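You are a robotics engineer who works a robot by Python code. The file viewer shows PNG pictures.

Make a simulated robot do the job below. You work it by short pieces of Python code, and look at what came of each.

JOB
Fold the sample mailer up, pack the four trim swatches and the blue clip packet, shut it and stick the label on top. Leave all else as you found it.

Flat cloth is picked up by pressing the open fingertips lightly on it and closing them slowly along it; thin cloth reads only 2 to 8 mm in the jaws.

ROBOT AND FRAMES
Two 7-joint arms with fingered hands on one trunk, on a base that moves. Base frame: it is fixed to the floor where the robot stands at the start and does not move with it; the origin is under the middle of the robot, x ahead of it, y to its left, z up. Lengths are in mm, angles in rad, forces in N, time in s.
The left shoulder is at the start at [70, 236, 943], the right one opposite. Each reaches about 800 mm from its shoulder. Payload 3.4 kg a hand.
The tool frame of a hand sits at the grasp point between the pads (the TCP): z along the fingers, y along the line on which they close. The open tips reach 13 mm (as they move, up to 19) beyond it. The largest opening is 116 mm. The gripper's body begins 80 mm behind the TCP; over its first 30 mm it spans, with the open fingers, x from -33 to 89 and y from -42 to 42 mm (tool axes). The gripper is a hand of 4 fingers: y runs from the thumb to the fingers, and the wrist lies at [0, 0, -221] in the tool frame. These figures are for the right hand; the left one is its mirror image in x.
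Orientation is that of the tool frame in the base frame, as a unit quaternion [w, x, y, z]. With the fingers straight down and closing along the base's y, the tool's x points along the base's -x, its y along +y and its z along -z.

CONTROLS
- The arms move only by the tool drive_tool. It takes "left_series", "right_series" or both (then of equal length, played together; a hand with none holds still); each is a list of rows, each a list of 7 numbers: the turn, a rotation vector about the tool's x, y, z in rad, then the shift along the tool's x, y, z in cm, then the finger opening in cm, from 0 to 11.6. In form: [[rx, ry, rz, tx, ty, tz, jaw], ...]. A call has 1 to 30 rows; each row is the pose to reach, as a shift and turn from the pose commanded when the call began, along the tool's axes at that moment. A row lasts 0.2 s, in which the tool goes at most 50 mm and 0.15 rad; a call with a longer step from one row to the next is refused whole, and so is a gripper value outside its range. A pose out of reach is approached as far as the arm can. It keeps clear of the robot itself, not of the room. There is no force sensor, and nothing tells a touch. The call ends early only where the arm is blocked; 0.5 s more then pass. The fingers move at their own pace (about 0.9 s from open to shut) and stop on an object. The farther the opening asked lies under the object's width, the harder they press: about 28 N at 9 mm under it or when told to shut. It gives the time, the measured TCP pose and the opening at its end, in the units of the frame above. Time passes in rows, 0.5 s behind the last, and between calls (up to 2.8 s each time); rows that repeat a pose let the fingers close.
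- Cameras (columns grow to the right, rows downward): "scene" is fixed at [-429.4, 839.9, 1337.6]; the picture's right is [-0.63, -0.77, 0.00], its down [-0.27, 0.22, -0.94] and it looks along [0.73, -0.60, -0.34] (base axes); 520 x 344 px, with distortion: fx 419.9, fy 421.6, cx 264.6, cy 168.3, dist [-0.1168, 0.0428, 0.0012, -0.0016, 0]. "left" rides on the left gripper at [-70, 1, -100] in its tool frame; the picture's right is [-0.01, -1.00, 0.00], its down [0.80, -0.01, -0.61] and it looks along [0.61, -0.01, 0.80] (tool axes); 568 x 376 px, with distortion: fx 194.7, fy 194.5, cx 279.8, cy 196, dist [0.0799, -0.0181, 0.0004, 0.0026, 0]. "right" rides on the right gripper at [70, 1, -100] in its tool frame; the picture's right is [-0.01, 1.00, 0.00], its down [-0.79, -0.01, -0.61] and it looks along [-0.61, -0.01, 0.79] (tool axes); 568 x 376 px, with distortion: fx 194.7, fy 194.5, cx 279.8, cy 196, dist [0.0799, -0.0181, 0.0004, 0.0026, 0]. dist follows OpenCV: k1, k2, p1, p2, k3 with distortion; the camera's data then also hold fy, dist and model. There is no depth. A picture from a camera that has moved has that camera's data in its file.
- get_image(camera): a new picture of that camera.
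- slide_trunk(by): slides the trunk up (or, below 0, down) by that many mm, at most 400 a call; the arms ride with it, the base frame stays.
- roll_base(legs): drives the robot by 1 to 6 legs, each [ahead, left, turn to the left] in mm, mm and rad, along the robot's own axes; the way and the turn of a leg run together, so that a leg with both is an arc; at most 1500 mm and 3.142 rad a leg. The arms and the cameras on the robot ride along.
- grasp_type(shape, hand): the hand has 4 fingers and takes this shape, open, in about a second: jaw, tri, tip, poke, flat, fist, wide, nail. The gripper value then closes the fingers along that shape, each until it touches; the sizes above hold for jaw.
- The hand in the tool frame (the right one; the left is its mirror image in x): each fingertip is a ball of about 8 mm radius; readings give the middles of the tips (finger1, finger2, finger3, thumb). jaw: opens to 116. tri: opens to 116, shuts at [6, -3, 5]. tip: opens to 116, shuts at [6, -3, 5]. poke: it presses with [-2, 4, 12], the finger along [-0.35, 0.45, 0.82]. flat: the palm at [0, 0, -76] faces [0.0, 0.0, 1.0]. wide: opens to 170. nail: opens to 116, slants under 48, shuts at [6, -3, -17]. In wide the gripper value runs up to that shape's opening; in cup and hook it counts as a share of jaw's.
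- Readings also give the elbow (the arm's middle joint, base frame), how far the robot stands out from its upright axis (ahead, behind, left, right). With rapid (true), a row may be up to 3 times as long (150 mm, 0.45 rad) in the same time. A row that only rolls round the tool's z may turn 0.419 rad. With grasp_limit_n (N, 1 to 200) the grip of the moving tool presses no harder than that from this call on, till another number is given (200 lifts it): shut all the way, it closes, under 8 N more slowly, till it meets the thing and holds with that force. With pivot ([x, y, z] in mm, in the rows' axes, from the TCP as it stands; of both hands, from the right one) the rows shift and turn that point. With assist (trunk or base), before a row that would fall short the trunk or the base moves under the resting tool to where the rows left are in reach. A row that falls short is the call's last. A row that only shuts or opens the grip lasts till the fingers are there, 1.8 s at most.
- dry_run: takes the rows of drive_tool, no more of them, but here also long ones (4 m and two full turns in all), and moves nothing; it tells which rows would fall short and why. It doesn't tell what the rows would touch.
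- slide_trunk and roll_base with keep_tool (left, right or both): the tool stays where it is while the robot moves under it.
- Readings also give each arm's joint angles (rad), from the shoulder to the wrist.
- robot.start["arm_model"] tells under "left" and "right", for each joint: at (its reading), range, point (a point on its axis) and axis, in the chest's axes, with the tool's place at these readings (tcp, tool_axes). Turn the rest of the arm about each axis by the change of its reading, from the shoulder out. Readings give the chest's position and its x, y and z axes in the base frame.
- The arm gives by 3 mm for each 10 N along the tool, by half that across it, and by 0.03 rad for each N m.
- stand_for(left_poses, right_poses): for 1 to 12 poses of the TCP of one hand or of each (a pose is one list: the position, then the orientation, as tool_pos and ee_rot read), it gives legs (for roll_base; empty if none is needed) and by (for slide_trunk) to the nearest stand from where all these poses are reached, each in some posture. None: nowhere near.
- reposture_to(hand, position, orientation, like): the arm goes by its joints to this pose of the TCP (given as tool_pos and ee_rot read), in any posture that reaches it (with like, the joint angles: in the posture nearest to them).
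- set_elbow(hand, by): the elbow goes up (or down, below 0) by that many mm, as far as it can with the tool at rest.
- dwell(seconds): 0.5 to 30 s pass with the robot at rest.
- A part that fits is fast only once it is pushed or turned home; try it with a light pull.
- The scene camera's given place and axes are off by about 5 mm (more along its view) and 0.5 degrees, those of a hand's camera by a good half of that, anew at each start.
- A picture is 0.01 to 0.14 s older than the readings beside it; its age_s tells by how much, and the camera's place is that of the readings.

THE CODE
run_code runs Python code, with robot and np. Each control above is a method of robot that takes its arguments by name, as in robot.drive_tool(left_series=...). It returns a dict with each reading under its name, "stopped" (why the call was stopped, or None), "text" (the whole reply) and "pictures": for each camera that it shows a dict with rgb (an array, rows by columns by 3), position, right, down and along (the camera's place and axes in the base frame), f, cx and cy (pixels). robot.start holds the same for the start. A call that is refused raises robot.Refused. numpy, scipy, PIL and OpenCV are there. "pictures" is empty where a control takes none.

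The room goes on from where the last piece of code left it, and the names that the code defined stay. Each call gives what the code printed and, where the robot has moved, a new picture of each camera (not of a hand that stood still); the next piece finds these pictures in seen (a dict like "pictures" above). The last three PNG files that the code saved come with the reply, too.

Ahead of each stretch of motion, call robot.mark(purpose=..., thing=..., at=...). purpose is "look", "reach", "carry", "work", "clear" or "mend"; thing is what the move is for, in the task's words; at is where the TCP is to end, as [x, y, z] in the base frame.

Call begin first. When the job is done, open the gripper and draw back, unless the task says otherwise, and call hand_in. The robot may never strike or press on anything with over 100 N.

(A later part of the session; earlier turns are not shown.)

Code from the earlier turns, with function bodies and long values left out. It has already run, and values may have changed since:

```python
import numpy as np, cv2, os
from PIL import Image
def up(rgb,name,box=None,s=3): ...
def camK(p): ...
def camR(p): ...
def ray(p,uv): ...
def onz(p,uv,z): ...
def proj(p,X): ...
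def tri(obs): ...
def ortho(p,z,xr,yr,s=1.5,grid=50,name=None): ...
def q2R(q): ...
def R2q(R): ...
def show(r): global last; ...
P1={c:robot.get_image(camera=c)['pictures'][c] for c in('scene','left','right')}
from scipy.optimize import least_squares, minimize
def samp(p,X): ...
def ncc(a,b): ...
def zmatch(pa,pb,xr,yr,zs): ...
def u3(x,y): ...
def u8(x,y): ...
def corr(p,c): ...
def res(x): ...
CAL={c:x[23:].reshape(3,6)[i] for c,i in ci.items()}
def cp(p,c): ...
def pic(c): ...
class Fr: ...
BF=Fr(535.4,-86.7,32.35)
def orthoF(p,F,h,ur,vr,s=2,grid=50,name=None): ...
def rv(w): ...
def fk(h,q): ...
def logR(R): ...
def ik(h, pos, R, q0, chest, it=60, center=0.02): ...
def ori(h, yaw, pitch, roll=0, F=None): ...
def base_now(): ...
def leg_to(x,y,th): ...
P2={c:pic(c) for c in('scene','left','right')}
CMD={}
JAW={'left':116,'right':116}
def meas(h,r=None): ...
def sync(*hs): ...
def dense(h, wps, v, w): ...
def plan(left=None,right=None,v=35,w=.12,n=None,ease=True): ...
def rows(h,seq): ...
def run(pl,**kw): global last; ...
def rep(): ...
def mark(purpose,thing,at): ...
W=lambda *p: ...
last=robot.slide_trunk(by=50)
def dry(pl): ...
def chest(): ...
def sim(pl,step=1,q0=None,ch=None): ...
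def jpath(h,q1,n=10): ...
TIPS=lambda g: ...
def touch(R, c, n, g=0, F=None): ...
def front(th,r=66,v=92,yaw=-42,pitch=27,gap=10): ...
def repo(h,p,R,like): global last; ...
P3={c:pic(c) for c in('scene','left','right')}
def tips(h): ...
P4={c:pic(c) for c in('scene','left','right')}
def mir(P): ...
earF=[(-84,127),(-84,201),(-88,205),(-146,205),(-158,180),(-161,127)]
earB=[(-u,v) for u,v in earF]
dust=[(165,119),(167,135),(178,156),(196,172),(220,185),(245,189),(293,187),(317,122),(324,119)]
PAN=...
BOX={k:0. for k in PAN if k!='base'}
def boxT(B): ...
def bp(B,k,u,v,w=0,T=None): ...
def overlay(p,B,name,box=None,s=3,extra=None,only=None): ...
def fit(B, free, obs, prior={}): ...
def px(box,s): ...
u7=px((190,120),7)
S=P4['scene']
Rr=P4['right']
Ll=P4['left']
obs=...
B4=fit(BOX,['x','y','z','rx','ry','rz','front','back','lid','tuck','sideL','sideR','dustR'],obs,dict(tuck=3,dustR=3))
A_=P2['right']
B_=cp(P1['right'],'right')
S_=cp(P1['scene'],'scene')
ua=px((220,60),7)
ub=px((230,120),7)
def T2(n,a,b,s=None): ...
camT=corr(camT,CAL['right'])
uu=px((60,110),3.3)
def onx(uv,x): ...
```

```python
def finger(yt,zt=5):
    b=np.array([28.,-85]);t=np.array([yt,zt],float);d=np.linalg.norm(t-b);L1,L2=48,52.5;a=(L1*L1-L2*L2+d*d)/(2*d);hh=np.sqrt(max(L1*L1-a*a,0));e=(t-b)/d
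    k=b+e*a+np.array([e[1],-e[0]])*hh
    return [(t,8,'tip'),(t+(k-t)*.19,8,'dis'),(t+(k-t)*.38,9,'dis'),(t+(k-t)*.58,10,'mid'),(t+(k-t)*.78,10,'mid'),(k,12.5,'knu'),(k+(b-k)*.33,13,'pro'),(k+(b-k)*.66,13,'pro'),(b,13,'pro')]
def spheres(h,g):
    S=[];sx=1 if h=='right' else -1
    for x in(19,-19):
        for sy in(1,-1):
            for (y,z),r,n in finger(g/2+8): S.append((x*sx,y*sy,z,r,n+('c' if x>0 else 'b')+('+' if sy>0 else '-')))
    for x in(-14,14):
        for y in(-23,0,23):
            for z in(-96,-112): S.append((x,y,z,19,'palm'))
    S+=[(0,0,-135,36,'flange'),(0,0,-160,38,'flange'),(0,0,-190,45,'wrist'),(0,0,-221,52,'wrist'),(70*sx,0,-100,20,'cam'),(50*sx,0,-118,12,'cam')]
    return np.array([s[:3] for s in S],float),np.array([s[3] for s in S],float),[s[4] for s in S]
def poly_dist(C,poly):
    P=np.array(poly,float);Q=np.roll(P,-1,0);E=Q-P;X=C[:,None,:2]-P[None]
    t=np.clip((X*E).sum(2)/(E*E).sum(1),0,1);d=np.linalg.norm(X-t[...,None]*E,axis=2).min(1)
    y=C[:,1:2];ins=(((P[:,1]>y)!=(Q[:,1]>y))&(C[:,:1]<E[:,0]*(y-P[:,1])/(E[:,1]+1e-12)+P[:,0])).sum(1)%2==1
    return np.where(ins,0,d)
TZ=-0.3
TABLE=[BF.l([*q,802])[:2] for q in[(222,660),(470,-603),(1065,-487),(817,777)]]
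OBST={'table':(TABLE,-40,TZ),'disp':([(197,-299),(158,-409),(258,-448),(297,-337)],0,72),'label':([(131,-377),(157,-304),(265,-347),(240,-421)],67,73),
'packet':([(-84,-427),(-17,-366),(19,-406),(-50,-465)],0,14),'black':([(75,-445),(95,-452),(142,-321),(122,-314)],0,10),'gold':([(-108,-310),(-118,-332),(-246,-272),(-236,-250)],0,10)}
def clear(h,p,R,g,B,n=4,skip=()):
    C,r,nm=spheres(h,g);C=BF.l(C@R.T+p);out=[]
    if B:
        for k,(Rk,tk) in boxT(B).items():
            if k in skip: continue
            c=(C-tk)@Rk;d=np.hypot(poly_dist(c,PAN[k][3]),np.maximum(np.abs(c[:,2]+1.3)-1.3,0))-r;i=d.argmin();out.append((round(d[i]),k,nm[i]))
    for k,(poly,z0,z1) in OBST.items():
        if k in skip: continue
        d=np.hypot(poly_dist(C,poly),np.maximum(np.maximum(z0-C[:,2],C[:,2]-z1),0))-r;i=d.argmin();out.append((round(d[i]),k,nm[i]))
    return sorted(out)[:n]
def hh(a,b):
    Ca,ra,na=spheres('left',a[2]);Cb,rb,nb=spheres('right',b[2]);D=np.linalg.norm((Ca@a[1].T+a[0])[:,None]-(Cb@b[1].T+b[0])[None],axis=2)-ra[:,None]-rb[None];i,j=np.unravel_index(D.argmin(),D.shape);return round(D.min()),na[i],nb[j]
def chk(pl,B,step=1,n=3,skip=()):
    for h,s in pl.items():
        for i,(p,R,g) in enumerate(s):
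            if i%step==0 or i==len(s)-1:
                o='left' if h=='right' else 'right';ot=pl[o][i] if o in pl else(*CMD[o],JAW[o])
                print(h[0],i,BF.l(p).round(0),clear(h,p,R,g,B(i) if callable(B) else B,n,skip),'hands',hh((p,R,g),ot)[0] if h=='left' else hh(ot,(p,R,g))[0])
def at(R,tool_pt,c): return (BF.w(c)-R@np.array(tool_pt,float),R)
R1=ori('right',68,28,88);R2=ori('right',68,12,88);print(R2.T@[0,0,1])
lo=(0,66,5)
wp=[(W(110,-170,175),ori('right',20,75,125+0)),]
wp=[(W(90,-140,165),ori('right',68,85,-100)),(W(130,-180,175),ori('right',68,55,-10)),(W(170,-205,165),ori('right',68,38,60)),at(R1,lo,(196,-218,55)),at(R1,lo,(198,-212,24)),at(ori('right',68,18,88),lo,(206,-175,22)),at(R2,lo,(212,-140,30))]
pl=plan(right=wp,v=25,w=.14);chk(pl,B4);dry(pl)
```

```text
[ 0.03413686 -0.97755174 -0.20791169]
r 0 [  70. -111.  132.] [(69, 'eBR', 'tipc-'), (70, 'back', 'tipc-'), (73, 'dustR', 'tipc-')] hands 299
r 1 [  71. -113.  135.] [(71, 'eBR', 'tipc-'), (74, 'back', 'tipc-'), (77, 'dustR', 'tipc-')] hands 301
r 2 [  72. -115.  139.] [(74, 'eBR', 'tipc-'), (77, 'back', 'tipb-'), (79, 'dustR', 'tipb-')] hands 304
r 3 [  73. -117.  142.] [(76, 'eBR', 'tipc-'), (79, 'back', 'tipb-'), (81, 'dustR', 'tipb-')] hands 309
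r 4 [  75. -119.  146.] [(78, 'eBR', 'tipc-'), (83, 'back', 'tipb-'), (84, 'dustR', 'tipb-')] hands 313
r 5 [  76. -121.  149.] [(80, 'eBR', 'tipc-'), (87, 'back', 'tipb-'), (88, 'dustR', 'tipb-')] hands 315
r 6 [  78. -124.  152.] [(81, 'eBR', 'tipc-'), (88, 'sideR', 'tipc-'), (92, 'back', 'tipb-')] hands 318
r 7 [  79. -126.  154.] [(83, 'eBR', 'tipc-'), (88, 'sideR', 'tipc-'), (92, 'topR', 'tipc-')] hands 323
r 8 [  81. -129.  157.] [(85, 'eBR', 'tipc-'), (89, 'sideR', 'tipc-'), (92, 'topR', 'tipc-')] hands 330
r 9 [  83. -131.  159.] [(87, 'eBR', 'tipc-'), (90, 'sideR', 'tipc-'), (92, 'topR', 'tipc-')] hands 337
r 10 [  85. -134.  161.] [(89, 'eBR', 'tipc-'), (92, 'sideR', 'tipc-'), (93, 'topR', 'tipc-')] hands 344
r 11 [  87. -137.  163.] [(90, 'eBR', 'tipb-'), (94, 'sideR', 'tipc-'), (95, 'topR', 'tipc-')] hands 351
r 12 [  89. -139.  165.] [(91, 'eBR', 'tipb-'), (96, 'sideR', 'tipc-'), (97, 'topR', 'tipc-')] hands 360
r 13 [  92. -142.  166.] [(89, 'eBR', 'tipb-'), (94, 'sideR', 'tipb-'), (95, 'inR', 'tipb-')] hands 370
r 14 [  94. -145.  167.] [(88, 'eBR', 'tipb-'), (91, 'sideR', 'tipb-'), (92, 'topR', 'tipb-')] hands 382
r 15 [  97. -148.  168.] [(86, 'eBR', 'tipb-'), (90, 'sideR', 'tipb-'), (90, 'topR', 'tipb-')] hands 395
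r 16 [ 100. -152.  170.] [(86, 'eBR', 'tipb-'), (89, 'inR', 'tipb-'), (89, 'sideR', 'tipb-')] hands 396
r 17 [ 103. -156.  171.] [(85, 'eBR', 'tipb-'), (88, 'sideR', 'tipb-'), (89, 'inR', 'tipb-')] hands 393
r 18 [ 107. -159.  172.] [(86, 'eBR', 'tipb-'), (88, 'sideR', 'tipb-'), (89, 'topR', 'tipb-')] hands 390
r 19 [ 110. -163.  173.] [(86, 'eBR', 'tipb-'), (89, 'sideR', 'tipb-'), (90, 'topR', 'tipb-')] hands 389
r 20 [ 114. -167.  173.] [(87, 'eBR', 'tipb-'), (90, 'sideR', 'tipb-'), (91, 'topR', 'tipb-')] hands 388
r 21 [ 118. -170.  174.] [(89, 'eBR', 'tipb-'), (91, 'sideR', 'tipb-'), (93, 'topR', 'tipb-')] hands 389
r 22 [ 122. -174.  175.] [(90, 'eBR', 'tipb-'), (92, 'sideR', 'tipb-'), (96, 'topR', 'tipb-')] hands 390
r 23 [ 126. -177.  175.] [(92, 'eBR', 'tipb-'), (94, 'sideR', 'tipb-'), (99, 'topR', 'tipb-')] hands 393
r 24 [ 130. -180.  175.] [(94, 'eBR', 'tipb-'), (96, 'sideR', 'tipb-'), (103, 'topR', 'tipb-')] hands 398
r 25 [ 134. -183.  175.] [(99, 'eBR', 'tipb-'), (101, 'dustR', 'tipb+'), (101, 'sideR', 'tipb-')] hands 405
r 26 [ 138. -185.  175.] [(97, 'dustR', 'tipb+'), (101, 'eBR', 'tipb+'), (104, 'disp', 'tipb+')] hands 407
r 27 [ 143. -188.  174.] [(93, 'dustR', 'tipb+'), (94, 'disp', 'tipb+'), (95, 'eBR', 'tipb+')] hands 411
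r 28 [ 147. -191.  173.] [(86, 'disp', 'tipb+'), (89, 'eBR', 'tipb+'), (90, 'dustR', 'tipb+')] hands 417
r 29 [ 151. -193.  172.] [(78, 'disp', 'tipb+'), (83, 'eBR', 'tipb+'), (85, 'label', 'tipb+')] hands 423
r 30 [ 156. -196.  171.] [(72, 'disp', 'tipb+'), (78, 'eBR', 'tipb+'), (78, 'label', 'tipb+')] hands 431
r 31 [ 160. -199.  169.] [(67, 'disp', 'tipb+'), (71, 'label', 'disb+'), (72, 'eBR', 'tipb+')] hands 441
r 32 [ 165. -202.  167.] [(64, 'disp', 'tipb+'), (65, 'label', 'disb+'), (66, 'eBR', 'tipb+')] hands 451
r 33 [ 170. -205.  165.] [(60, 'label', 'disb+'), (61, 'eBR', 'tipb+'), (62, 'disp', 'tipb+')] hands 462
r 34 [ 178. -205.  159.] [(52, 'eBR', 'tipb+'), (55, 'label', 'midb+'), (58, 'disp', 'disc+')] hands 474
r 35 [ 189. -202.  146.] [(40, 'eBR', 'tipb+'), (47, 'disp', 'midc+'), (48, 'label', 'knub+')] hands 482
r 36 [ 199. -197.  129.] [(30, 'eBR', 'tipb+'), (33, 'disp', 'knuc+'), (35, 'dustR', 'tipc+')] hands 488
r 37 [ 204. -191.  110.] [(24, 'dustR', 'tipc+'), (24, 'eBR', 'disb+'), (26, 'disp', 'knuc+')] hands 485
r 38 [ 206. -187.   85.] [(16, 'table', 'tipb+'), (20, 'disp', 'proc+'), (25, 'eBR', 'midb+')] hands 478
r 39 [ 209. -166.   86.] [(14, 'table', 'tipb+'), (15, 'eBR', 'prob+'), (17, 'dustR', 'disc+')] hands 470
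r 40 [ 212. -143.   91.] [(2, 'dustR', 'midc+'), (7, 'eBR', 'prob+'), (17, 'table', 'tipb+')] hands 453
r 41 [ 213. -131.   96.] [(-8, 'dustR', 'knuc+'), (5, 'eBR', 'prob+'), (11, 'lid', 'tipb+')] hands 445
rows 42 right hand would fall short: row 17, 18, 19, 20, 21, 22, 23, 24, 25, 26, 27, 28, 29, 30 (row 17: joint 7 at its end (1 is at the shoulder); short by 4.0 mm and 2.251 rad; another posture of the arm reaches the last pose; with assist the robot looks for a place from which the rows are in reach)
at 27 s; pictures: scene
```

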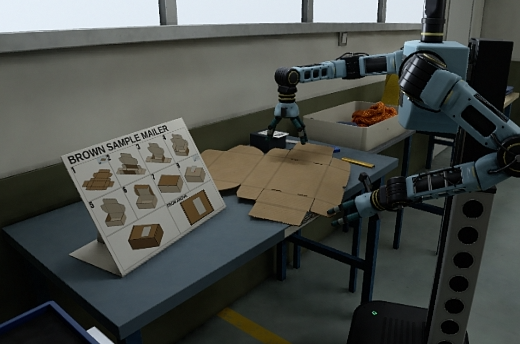

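```python
def rows(h,seq):
    p0,R0=CMD[h];out=[];prev=np.zeros(3)
    for p,R,j in seq:
        w=logR(R0.T@R);t=np.linalg.norm(w)
        if t>1e-6:
            alt=w*(1-2*np.pi/t)
            if np.linalg.norm(alt-prev)<np.linalg.norm(w-prev): w=alt
        prev=w;out.append([*map(float,w),*map(float,R0.T@(p-p0)/10),float(j)/10])
    return out
def jchk(h,q1,B,n=10,g=None):
    q0=np.array(last[h+'_joint angles']);ch=chest();Rc=rv(np.array([0,0,ch[3]]));o='left' if h=='right' else 'right';g=JAW[h] if g is None else g
    for s in np.linspace(0,1,n+1):
        p,R,Pj,A=fk(h,q0+(q1-q0)*s);p=Rc@p+ch[:3];R=Rc@R;a=(p,R,g);b=(*CMD[o],JAW[o])
        print(round(s,2),BF.l(p).round(0),clear(h,p,R,g,B,2),'hands',(hh(a,b) if h=='left' else hh(b,a))[0],'elb',BF.l(Rc@Pj[3]+ch[:3]).round(0))
pR=W(180,-205,165);RR=ori('right',66,32,80)
qR,e,a,Pj=ik('right',pR,RR,[1.1,.5,-.6,.9,1.7,-1.3,1.3],chest(),center=0.005);print(qR.round(2),e,a);jchk('right',qR,B4)
R1=ori('right',66,26,88);R2=ori('right',66,11,88)
sv=CMD['right'];CMD['right']=(pR,RR)
pl=plan(right=[at(R1,lo,(194,-218,55)),at(R1,lo,(196,-212,24)),at(ori('right',66,17,88),lo,(204,-175,22)),at(R2,lo,(210,-142,26))],v=20);sim(pl,1,qR);chk(pl,B4);CMD['right']=sv
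```

```text
[ 0.77  0.67 -0.52  1.14  1.74 -1.21  1.78] 4.2537719614005497e-13 4.563803275276677e-16
0.0 [  69. -109.  130.] [(68, 'back', 'tipc-'), (68, 'eBR', 'tipc-')] hands 297 elb [-129. -341.  369.]
0.1 [ 76. -99. 134.] [(64, 'eBR', 'tipc-'), (66, 'back', 'tipc-')] hands 301 elb [-133. -345.  356.]
0.2 [ 85. -93. 138.] [(59, 'eBR', 'tipc-'), (64, 'back', 'tipc-')] hands 308 elb [-138. -348.  345.]
0.3 [ 95. -91. 144.] [(58, 'eBR', 'tipc-'), (59, 'sideR', 'tipc-')] hands 323 elb [-143. -352.  333.]
0.4 [107. -93. 149.] [(56, 'eBR', 'tipb-'), (60, 'back', 'tipb-')] hands 358 elb [-149. -356.  323.]
0.5 [ 120. -100.  154.] [(60, 'eBR', 'tipb-'), (61, 'sideR', 'tipb-')] hands 360 elb [-156. -360.  312.]
0.6 [ 133. -111.  159.] [(73, 'base', 'tipb-'), (73, 'eBR', 'tipb-')] hands 362 elb [-164. -364.  302.]
0.7 [ 146. -128.  163.] [(82, 'dustR', 'tipb+'), (89, 'lid', 'tipb+')] hands 381 elb [-172. -368.  293.]
0.8 [ 159. -149.  165.] [(62, 'dustR', 'tipb+'), (75, 'eBR', 'tipb+')] hands 403 elb [-181. -373.  284.]
0.9 [ 170. -175.  166.] [(57, 'eBR', 'tipb+'), (59, 'dustR', 'tipb+')] hands 442 elb [-191. -377.  276.]
1.0 [ 180. -205.  165.] [(46, 'eBR', 'tipb+'), (58, 'disp', 'disc+')] hands 492 elb [-201. -382.  268.]
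right 0 [ 185. -203.  157.] [ 0.76  0.62 -0.48  1.08  1.72 -1.23  1.76] 0 0.0 d 524.0 elb [-196. -372.  263.]
right 1 [ 194. -200.  142.] [ 0.77  0.55 -0.43  0.97  1.7  -1.24  1.71] 0 0.0 d 537.0 elb [-188. -357.  258.]
right 2 [ 200. -197.  126.] [ 0.77  0.49 -0.38  0.86  1.69 -1.25  1.67] 0 0.0 d 548.0 elb [-182. -342.  254.]
right 3 [ 203. -193.  108.] [ 0.78  0.43 -0.34  0.76  1.66 -1.26  1.61] 0 0.0 d 557.0 elb [-176. -329.  252.]
right 4 [ 203. -190.   88.] [ 0.8   0.39 -0.3   0.66  1.63 -1.26  1.53] 0 0.0 d 565.0 elb [-170. -318.  252.]
right 5 [ 205. -180.   86.] [ 0.81  0.34 -0.24  0.58  1.63 -1.27  1.46] 0 0.0 d 569.0 elb [-166. -308.  252.]
right 6 [ 208. -160.   87.] [ 0.83  0.27 -0.15  0.48  1.64 -1.28  1.35] 0 0.0 d 574.0 elb [-159. -292.  253.]
right 7 [ 210. -143.   89.] [ 0.85  0.22 -0.07  0.4   1.63 -1.29  1.28] 0 0.0 d 577.0 elb [-153. -281.  257.]
right 8 [ 211. -134.   92.] [ 0.87  0.19 -0.02  0.35  1.61 -1.3   1.24] 0 0.0 d 578.0 elb [-149. -275.  260.]
r 0 [ 185. -203.  157.] [(40, 'eBR', 'tipb+'), (53, 'disp', 'midc+'), (59, 'label', 'knub+')] hands 492
r 1 [ 194. -200.  142.] [(30, 'eBR', 'tipb+'), (40, 'disp', 'knuc+'), (44, 'dustR', 'tipc+')] hands 490
r 2 [ 200. -197.  126.] [(24, 'eBR', 'tipb+'), (29, 'disp', 'knuc+'), (31, 'dustR', 'tipc+')] hands 487
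r 3 [ 203. -193.  108.] [(22, 'eBR', 'disb+'), (23, 'disp', 'proc+'), (25, 'dustR', 'tipc+')] hands 483
r 4 [ 203. -190.   88.] [(18, 'disp', 'proc+'), (18, 'table', 'tipb+'), (22, 'eBR', 'midb+')] hands 481
r 5 [ 205. -180.   86.] [(14, 'table', 'tipb+'), (17, 'eBR', 'knub+'), (21, 'label', 'palm')] hands 476
r 6 [ 208. -160.   87.] [(8, 'eBR', 'prob+'), (13, 'dustR', 'midc+'), (14, 'table', 'tipb+')] hands 462
r 7 [ 210. -143.   89.] [(3, 'eBR', 'prob+'), (4, 'dustR', 'midc+'), (16, 'table', 'tipb+')] hands 450
r 8 [ 211. -134.   92.] [(-2, 'dustR', 'knuc+'), (1, 'eBR', 'prob+'), (13, 'label', 'wrist')] hands 444
at 27 s; pictures: none, as the robot has not moved
```

```python
mark('reach','sample mailer lid edge',pR);repo('right',pR,RR,qR);sync('right')
P5={c:pic(c) for c in('scene','right')}
overlay(P5['right'],B4,'r.png',s=2.5)
pl=plan(right=[at(R1,lo,(194,-218,55)),at(R1,lo,(196,-212,24)),at(ori('right',65,17,88),lo,(203,-175,22)),at(ori('right',64,11,88),lo,(208,-143,24))],v=20);chk(pl,B4);dry(pl)
```

```text
t 31.4
left F [-198.5  137.6  -15.2] err [-0.5 -0.4  0.8] rot [ 0.014 -0.01   0.007] gap 110.6 q [-1.11  0.28 -0.1   2.27  1.   -0.39  0.38] elb [-592.  321.  268.]
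right F [ 179.6 -205.6  165.3] err [-0.4 -0.6  0.3] rot [-0.002 -0.006 -0.002] gap 115.3 q [ 0.74  0.66 -0.48  1.17  1.71 -1.22  1.79] elb [-203. -384.  264.]
r 0 [ 185. -204.  158.] [(40, 'eBR', 'tipb+'), (53, 'disp', 'midc+'), (59, 'label', 'knub+')] hands 492
r 1 [ 194. -200.  142.] [(31, 'eBR', 'tipb+'), (41, 'disp', 'knuc+'), (45, 'dustR', 'tipc+')] hands 491
r 2 [ 200. -197.  127.] [(24, 'eBR', 'tipb+'), (29, 'disp', 'knuc+'), (32, 'dustR', 'tipc+')] hands 487
r 3 [ 203. -194.  109.] [(22, 'eBR', 'disb+'), (24, 'disp', 'proc+'), (25, 'dustR', 'tipc+')] hands 483
r 4 [ 203. -191.   88.] [(18, 'disp', 'proc+'), (19, 'table', 'tipb+'), (22, 'eBR', 'midb+')] hands 481
r 5 [ 205. -181.   86.] [(15, 'table', 'tipb+'), (17, 'eBR', 'knub+'), (21, 'label', 'palm')] hands 476
r 6 [ 207. -161.   87.] [(7, 'eBR', 'prob+'), (14, 'table', 'tipb+'), (15, 'dustR', 'disc+')] hands 462
r 7 [ 209. -144.   88.] [(0, 'eBR', 'prob+'), (6, 'dustR', 'midc+'), (15, 'table', 'tipb+')] hands 450
r 8 [ 209. -135.   90.] [(-3, 'eBR', 'prob+'), (1, 'dustR', 'knuc+'), (15, 'label', 'wrist')] hands 443
rows 9 every row is in reach
at 32 s; pictures: scene, right, r.png
```

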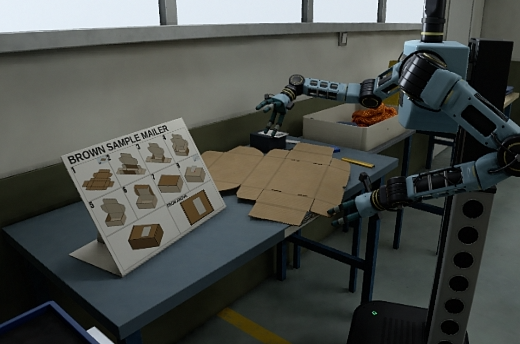

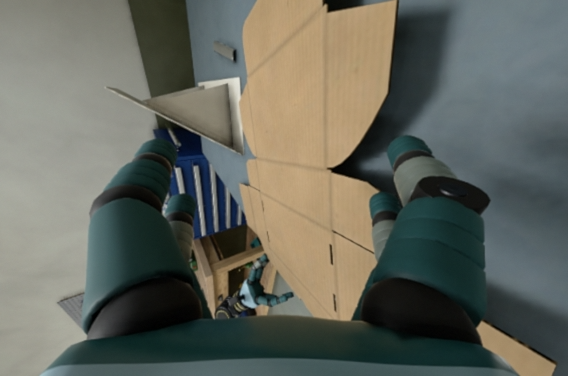

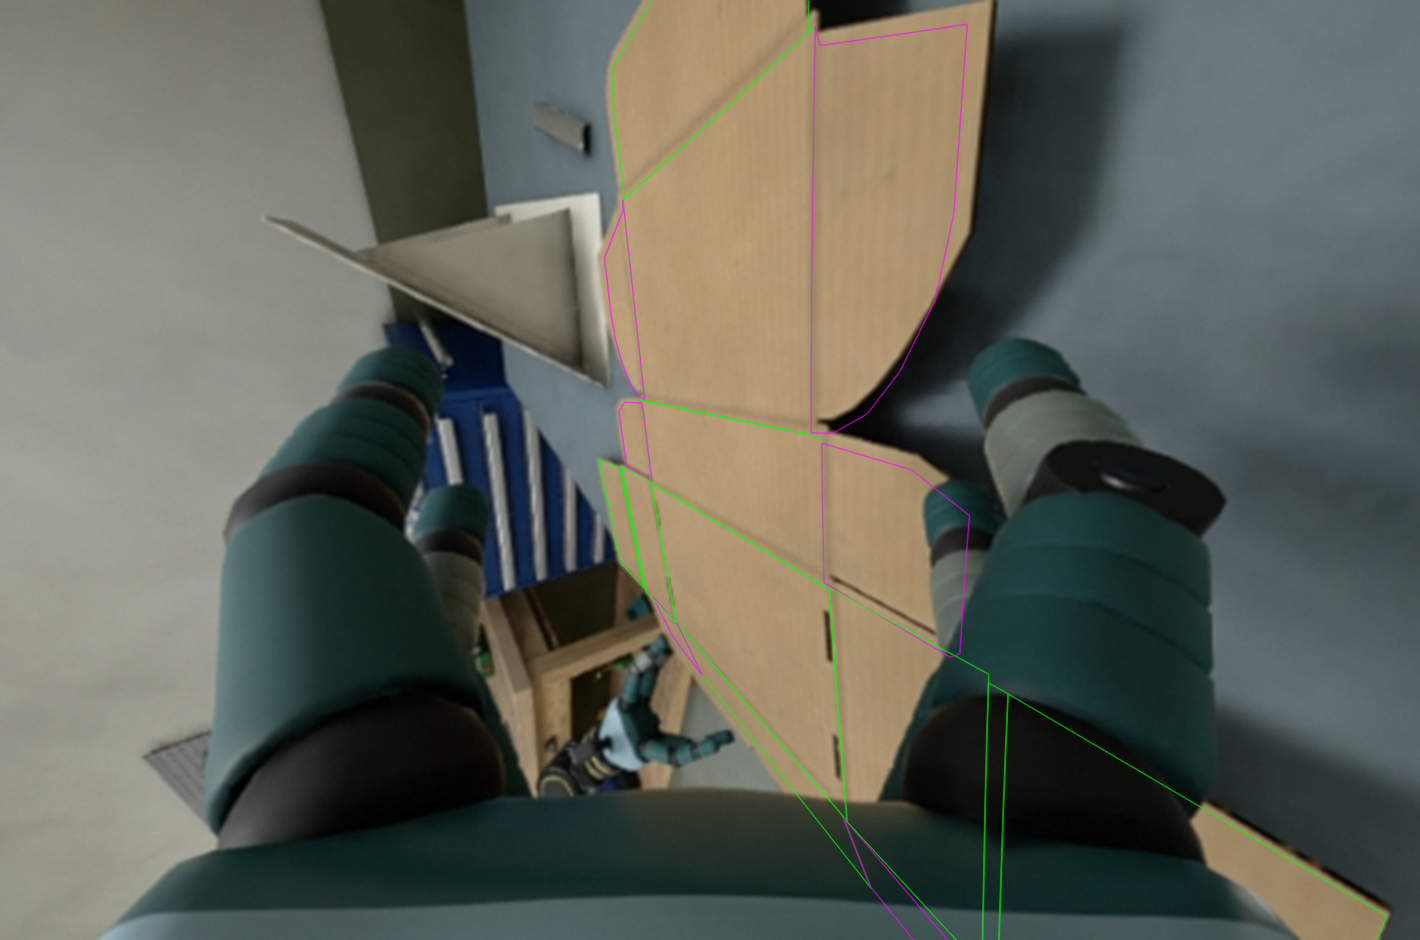

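```python
mark('reach','sample mailer lid edge',pl['right'][-1][0]);run(pl);print(tips('right'))
P6={c:pic(c) for c in('scene','right')}
overlay(P6['right'],B4,'r.png',s=2.5);up(P6['scene']['rgb'],'s.png',(190,100,400,250),6)
```

```text
t 34.0
left F [-198.5  137.7  -15.5] err [-0.5 -0.3  0.5] rot [ 0.011 -0.008  0.006] gap 110.6 q [-1.12  0.28 -0.1   2.27  1.   -0.39  0.38] elb [-593.  322.  271.]
right F [ 210.4 -135.8   88.3] err [ 1.1 -0.7 -1.4] rot [-0.004  0.007  0.   ] gap 115.3 q [ 0.76  0.29 -0.32  0.58  1.91 -1.17  1.34] elb [-171. -296.  239.]
[[ 225.2 -152.6   23.2]
 [ 191.2 -136.6   21. ]
 [ 199.3 -111.   150.8]
 [ 233.1 -127.3  153. ]]
at 34 s; pictures: scene, right, r.png, s.png
```

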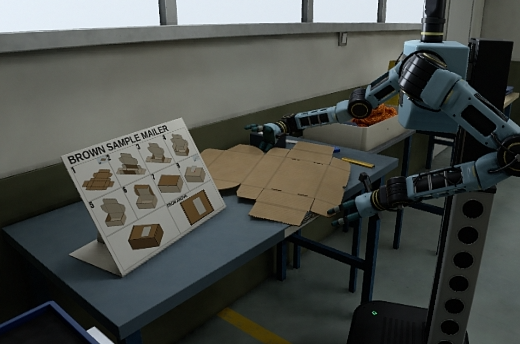

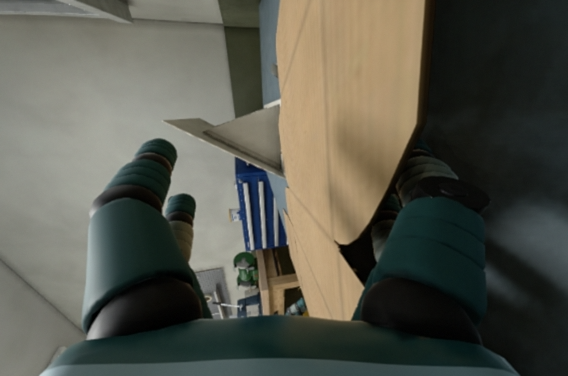

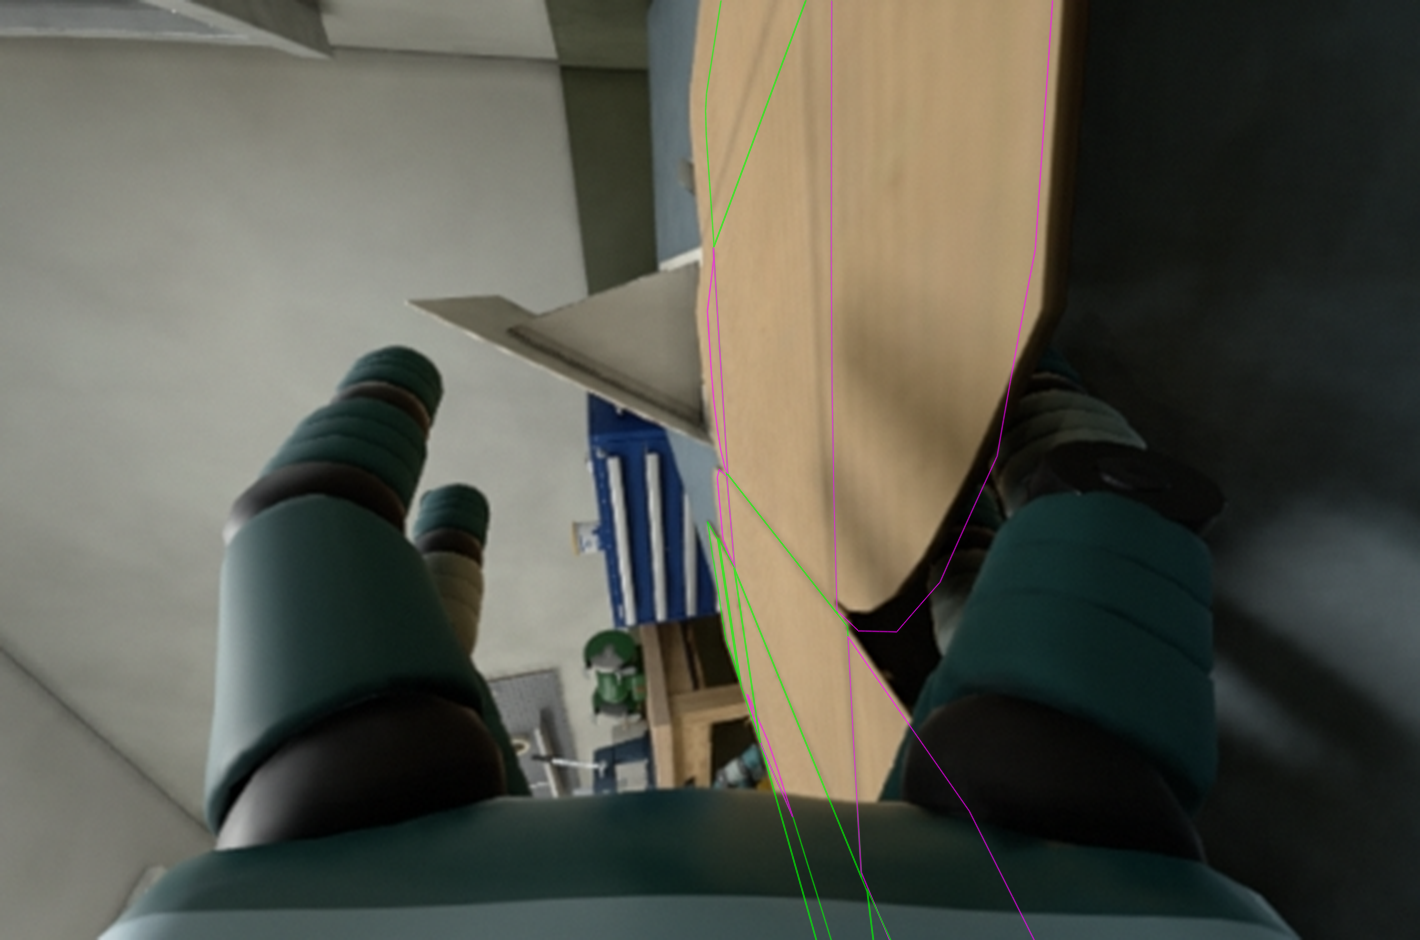

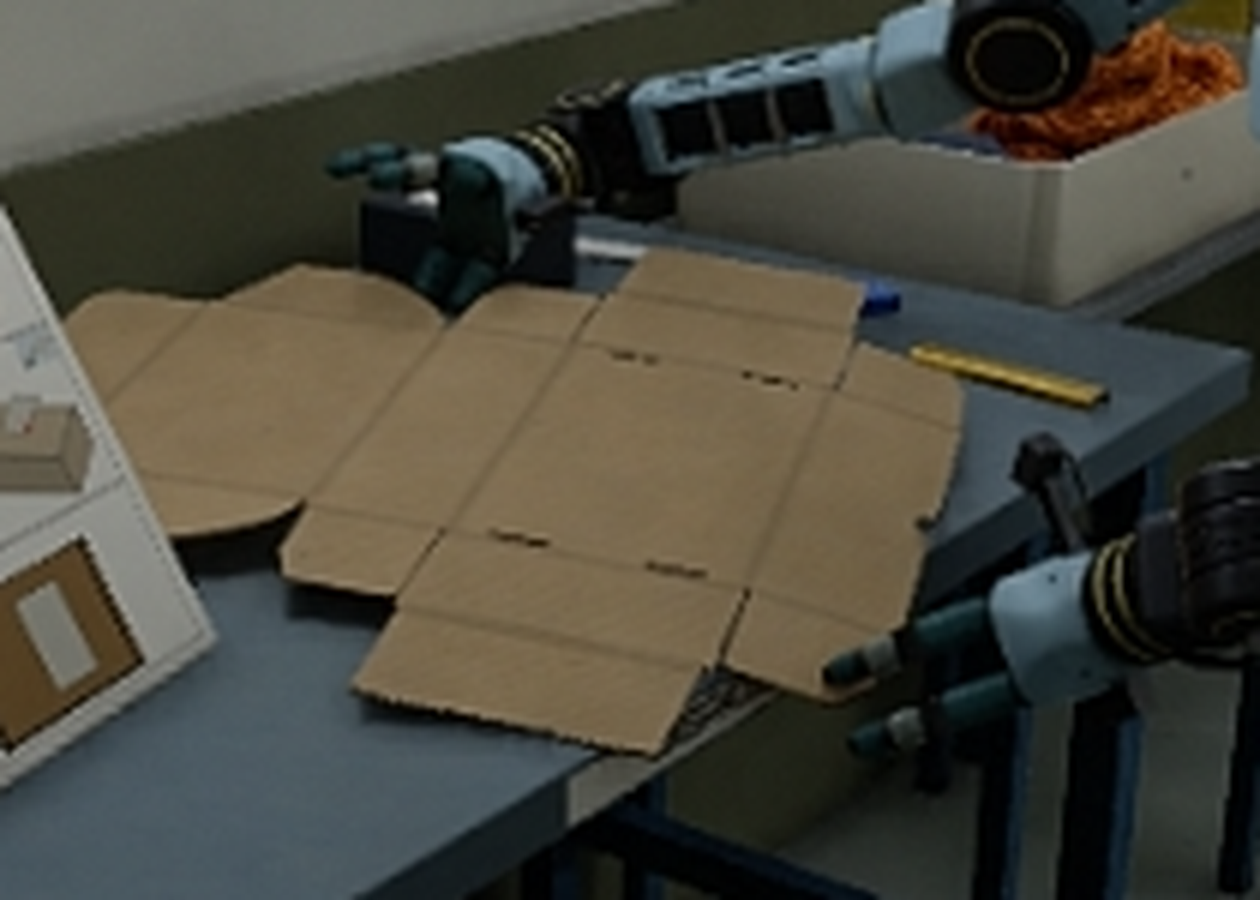

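```python
PAN['dustL']=PAN['dustL'][:3]+([(165,119),(171,135),(185,157),(205,177),(238,194),(300,193),(322,121),(324,119)],);PAN['dustR']=PAN['dustR'][:3]+(mir(PAN['dustL'][3]),)
B0=dict(BOX,x=-3,y=-8)
def holdpose(h,yaw,pitch,roll,g,c,press):
    R=ori(h,yaw,pitch,roll);T=TIPS(g)@R.T@BF.R;i=T[:,2].argsort();low=T[T[:,2]<T[i[0],2]+3].mean(0)
    return BF.w(np.array([c[0],c[1],2.3+8-press])-low),R
for yaw in(-20,-35,-50):
  for pitch in(40,50,58):
    for g,u in((80,-10),(80,5),(40,5)):
        p,R=holdpose('left',yaw,pitch,0,g,(u,10),0);q,e,a,Pj=ik('left',p,R,[-.2,.3,-.3,2,.5,-1.,1.3],chest())
        print(yaw,pitch,g,u,[clear('left',p,R,g,dict(B0,back=b),1,skip=('base','table','front','sideL','eFL'))[0] for b in(110,120,130)],q.round(1),round(e))
```

```text
-20 40 80 -10 [(24, 'back', 'tipc+'), (2, 'lid', 'cam'), (-13, 'lid', 'cam')] [-0.2  0.1 -0.7  2.  -0.4 -0.9  2. ] 0
-20 40 80 5 [(10, 'back', 'tipc+'), (-11, 'lid', 'cam'), (-11, 'lid', 'cam')] [-0.1  0.1 -0.7  1.9 -0.3 -0.9  1.9] 0
-20 40 40 5 [(17, 'back', 'tipc+'), (-11, 'lid', 'cam'), (-11, 'lid', 'cam')] [-0.1  0.1 -0.7  1.9 -0.3 -0.9  1.9] 0
-20 50 80 -10 [(11, 'lid', 'cam'), (-18, 'lid', 'cam'), (-16, 'tuck', 'wrist')] [-0.   0.1 -0.7  1.9 -0.2 -1.2  1.9] 0
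-20 50 80 5 [(-3, 'lid', 'cam'), (-11, 'lid', 'cam'), (-28, 'tuck', 'wrist')] [ 0.   0.1 -0.7  1.9 -0.2 -1.2  1.9] 0
-20 50 40 5 [(-3, 'lid', 'cam'), (-11, 'lid', 'cam'), (-28, 'tuck', 'wrist')] [ 0.   0.1 -0.7  1.9 -0.2 -1.2  1.9] 0
-20 58 80 -10 [(-5, 'lid', 'cam'), (-9, 'lid', 'cam'), (-46, 'tuck', 'wrist')] [ 0.1  0.  -0.7  1.9 -0.1 -1.4  1.9] 0
-20 58 80 5 [(-19, 'lid', 'cam'), (-10, 'tuck', 'wrist'), (-49, 'tuck', 'wrist')] [ 0.1  0.1 -0.7  1.8 -0.1 -1.4  2. ] 0
-20 58 40 5 [(-19, 'lid', 'cam'), (-10, 'tuck', 'wrist'), (-49, 'tuck', 'wrist')] [ 0.1  0.1 -0.7  1.8 -0.1 -1.4  2. ] 0
-35 40 80 -10 [(17, 'back', 'tipc+'), (0, 'lid', 'cam'), (-11, 'lid', 'cam')] [-0.1  0.2 -0.6  2.   0.  -0.9  1.7] 0
-35 40 80 5 [(2, 'back', 'tipc+'), (-13, 'lid', 'cam'), (-13, 'lid', 'proc+')] [-0.1  0.2 -0.6  2.   0.1 -0.9  1.6] 0
-35 40 40 5 [(13, 'back', 'tipc+'), (-13, 'lid', 'cam'), (-12, 'lid', 'proc+')] [-0.1  0.2 -0.6  2.   0.1 -0.9  1.6] 0
-35 50 80 -10 [(12, 'lid', 'cam'), (-18, 'lid', 'cam'), (-28, 'tuck', 'wrist')] [ 0.   0.2 -0.7  2.   0.1 -1.2  1.7] 0
-35 50 80 5 [(-3, 'lid', 'cam'), (-12, 'lid', 'knuc+'), (-40, 'tuck', 'wrist')] [ 0.1  0.2 -0.7  1.9  0.1 -1.2  1.7] 0
-35 50 40 5 [(-3, 'lid', 'cam'), (-11, 'lid', 'cam'), (-40, 'tuck', 'wrist')] [ 0.1  0.2 -0.7  1.9  0.1 -1.2  1.7] 0
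-35 58 80 -10 [(-3, 'lid', 'cam'), (-12, 'lid', 'cam'), (-51, 'tuck', 'wrist')] [ 0.1  0.2 -0.7  1.9  0.1 -1.3  1.8] 0
-35 58 80 5 [(-17, 'lid', 'cam'), (-21, 'tuck', 'wrist'), (-39, 'lid', 'wrist')] [ 0.2  0.2 -0.7  1.8  0.2 -1.3  1.8] 0
-35 58 40 5 [(-17, 'lid', 'cam'), (-21, 'tuck', 'wrist'), (-39, 'lid', 'wrist')] [ 0.2  0.2 -0.7  1.8  0.2 -1.3  1.8] 0
-50 40 80 -10 [(12, 'back', 'tipc+'), (-4, 'lid', 'cam'), (-13, 'lid', 'proc+')] [-0.   0.3 -0.6  2.   0.4 -0.9  1.4] 0
-50 40 80 5 [(-2, 'back', 'tipc+'), (-17, 'lid', 'cam'), (-24, 'dustL', 'wrist')] [ 0.   0.3 -0.6  1.9  0.5 -0.9  1.3] 0
-50 40 40 5 [(3, 'back', 'knuc+'), (-17, 'lid', 'cam'), (-24, 'dustL', 'wrist')] [ 0.   0.3 -0.6  1.9  0.5 -0.9  1.3] 0
-50 50 80 -10 [(6, 'lid', 'knuc+'), (-18, 'lid', 'cam'), (-45, 'tuck', 'wrist')] [ 0.1  0.3 -0.7  1.9  0.4 -1.1  1.5] 0
-50 50 80 5 [(-8, 'back', 'knuc+'), (-14, 'tuck', 'wrist'), (-48, 'tuck', 'wrist')] [ 0.2  0.3 -0.7  1.9  0.4 -1.1  1.5] 0
-50 50 40 5 [(-4, 'back', 'knuc+'), (-14, 'tuck', 'wrist'), (-48, 'tuck', 'wrist')] [ 0.2  0.3 -0.7  1.9  0.4 -1.1  1.5] 0
-50 58 80 -10 [(1, 'back', 'knuc+'), (-24, 'tuck', 'wrist'), (-39, 'lid', 'wrist')] [ 0.3  0.3 -0.8  1.9  0.4 -1.3  1.6] 0
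-50 58 80 5 [(-14, 'lid', 'cam'), (-37, 'tuck', 'wrist'), (-34, 'lid', 'flange')] [ 0.3  0.3 -0.8  1.8  0.4 -1.3  1.5] 0
-50 58 40 5 [(-14, 'lid', 'cam'), (-37, 'tuck', 'wrist'), (-34, 'lid', 'flange')] [ 0.3  0.3 -0.8  1.8  0.4 -1.3  1.5] 0
at 34 s; pictures: none, as the robot has not moved
```

```python
pH,RHl=holdpose('left',-22,38,0,80,(-22,5),9);pH0,_=holdpose('left',-22,38,0,80,(-22,5),-30)
R0=CMD['left'][1]
Bm=dict(B4,z=16,rx=-3,ry=-4,front=-4)
pl=plan(left=[(W(-199,141,-2),R0,110,7),(W(-200,158,14),R0,110,12),(W(-178,165,58),ori('left',-38,28),110,25),(W(-95,95,92),ori('left',-28,33),80),(pH0+[0,0,10],RHl,80),(pH,RHl,80,10)],v=35)
chk(pl,Bm);dry(pl)
```

```text
l 0 [-198.  138.  -13.] [(-1, 'eFL', 'tipc+'), (28, 'table', 'tipc+'), (50, 'sideL', 'tipc+')] hands 443
l 1 [-199.  140.   -6.] [(6, 'eFL', 'tipc+'), (30, 'table', 'tipc+'), (50, 'sideL', 'tipc+')] hands 444
l 2 [-200.  143.    1.] [(7, 'eFL', 'tipb+'), (34, 'table', 'tipc+'), (52, 'sideL', 'tipc+')] hands 447
l 3 [-201.  153.    8.] [(12, 'eFL', 'tipb+'), (41, 'table', 'tipc+'), (55, 'sideL', 'tipc+')] hands 455
l 4 [-197.  161.   21.] [(18, 'eFL', 'tipb+'), (48, 'table', 'tipc+'), (57, 'sideL', 'tipc+')] hands 459
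l 5 [-185.  166.   46.] [(36, 'eFL', 'tipb+'), (54, 'table', 'tipb+'), (60, 'sideL', 'tipb+')] hands 453
l 6 [-172.  161.   64.] [(46, 'eFL', 'tipb+'), (57, 'table', 'tipb+'), (58, 'front', 'tipb-')] hands 438
l 7 [-149.  142.   78.] [(55, 'table', 'tipb+'), (56, 'eFL', 'tipb+'), (59, 'front', 'tipb-')] hands 405
l 8 [-120.  117.   88.] [(60, 'sideL', 'tipb+'), (61, 'eFL', 'tipb+'), (62, 'table', 'tipb+')] hands 362
l 9 [-92.  92.  92.] [(61, 'sideL', 'tipb+'), (62, 'front', 'tipb-'), (63, 'base', 'tipb+')] hands 324
l 10 [-64.  62.  89.] [(54, 'base', 'tipb-'), (54, 'front', 'tipb-'), (57, 'sideL', 'tipb+')] hands 284
l 11 [-36.  29.  81.] [(43, 'base', 'tipb-'), (50, 'front', 'tipb-'), (55, 'table', 'tipb+')] hands 243
l 12 [-18.   6.  73.] [(32, 'base', 'tipb-'), (47, 'table', 'tipb+'), (52, 'front', 'disb-')] hands 216
l 13 [-15.   2.  65.] [(23, 'base', 'tipb-'), (39, 'table', 'tipb+'), (47, 'front', 'disb-')] hands 210
l 14 [-15.   2.  56.] [(15, 'base', 'tipb-'), (30, 'table', 'tipb+'), (40, 'front', 'disb-')] hands 209
l 15 [-15.   2.  46.] [(5, 'base', 'tipb-'), (21, 'table', 'tipb+'), (32, 'front', 'midb-')] hands 208
l 16 [-15.   2.  36.] [(-5, 'base', 'tipb-'), (10, 'table', 'tipb+'), (23, 'front', 'midb-')] hands 208
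l 17 [-15.   2.  25.] [(-8, 'base', 'disb-'), (-1, 'table', 'tipb+'), (15, 'front', 'midb-')] hands 208
l 18 [-15.   2.  19.] [(-9, 'base', 'disb-'), (-6, 'table', 'tipb+'), (10, 'front', 'knub-')] hands 208
rows 19 left hand would fall short: row 8, 9, 10 (row 8: joint 1, 4 at its end (1 is at the shoulder); short by 11.0 mm and 0.017 rad; another posture of the arm reaches the last pose; with assist the robot looks for a place from which the rows are in reach)
at 34 s; pictures: scene
```

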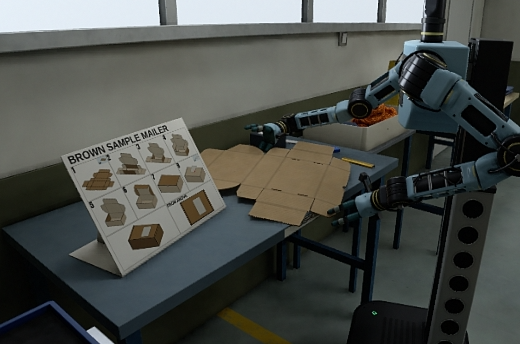

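```python
pl=plan(left=[(W(-198,141,-2),R0,110,7),(W(-196,158,12),ori('left',-40,32),110,12),(W(-170,162,38),ori('left',-38,26),110,25),(W(-95,95,60),ori('left',-28,30),80),(pH0+[0,0,6],RHl,80)],v=35)
chk(pl,Bm,n=1)
if dry(pl):
    mark('reach','sample mailer base, to hold it down',pH0);run(pl)
    P7={c:pic(c) for c in('scene','left','right')}
    overlay(P7['left'],Bm,'l.png',s=2.5);up(P7['right']['rgb'],'r.png',s=2.5)
```

```text
l 0 [-198.  138.  -13.] [(-1, 'eFL', 'tipc+')] hands 443
l 1 [-198.  140.   -6.] [(6, 'eFL', 'tipc+')] hands 444
l 2 [-198.  143.    1.] [(5, 'eFL', 'tipb+')] hands 447
l 3 [-198.  154.    8.] [(8, 'eFL', 'tipb+')] hands 454
l 4 [-189.  162.   21.] [(16, 'eFL', 'tipb+')] hands 455
l 5 [-169.  162.   39.] [(20, 'eFL', 'tipb+')] hands 440
l 6 [-148.  144.   49.] [(26, 'eFL', 'tipb+')] hands 410
l 7 [-120.  119.   56.] [(28, 'sideL', 'tipb+')] hands 370
l 8 [-93.  94.  60.] [(29, 'sideL', 'tipb+')] hands 332
l 9 [-70.  69.  62.] [(28, 'front', 'tipb-')] hands 298
l 10 [-47.  43.  63.] [(26, 'base', 'tipb-')] hands 263
l 11 [-25.  16.  64.] [(24, 'base', 'tipb-')] hands 228
l 12 [-15.   2.  64.] [(23, 'base', 'tipb-')] hands 210
rows 13 every row is in reach
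t 38.0
left F [-15.    1.6  64.2] err [-0.2 -0.5 -0.2] rot [0.003 0.002 0.003] gap 80.3 q [-0.39 -0.12 -0.57  2.11 -0.37 -0.92  1.64] elb [-449.  201.  151.]
right F [ 209.8 -135.4   88.7] err [ 0.5 -0.3 -1. ] rot [-0.004  0.007 -0.002] gap 115.6 q [ 0.74  0.3  -0.32  0.61  1.91 -1.16  1.35] elb [-173. -294.  234.]
at 38 s; pictures: scene, left, l.png, r.png
```

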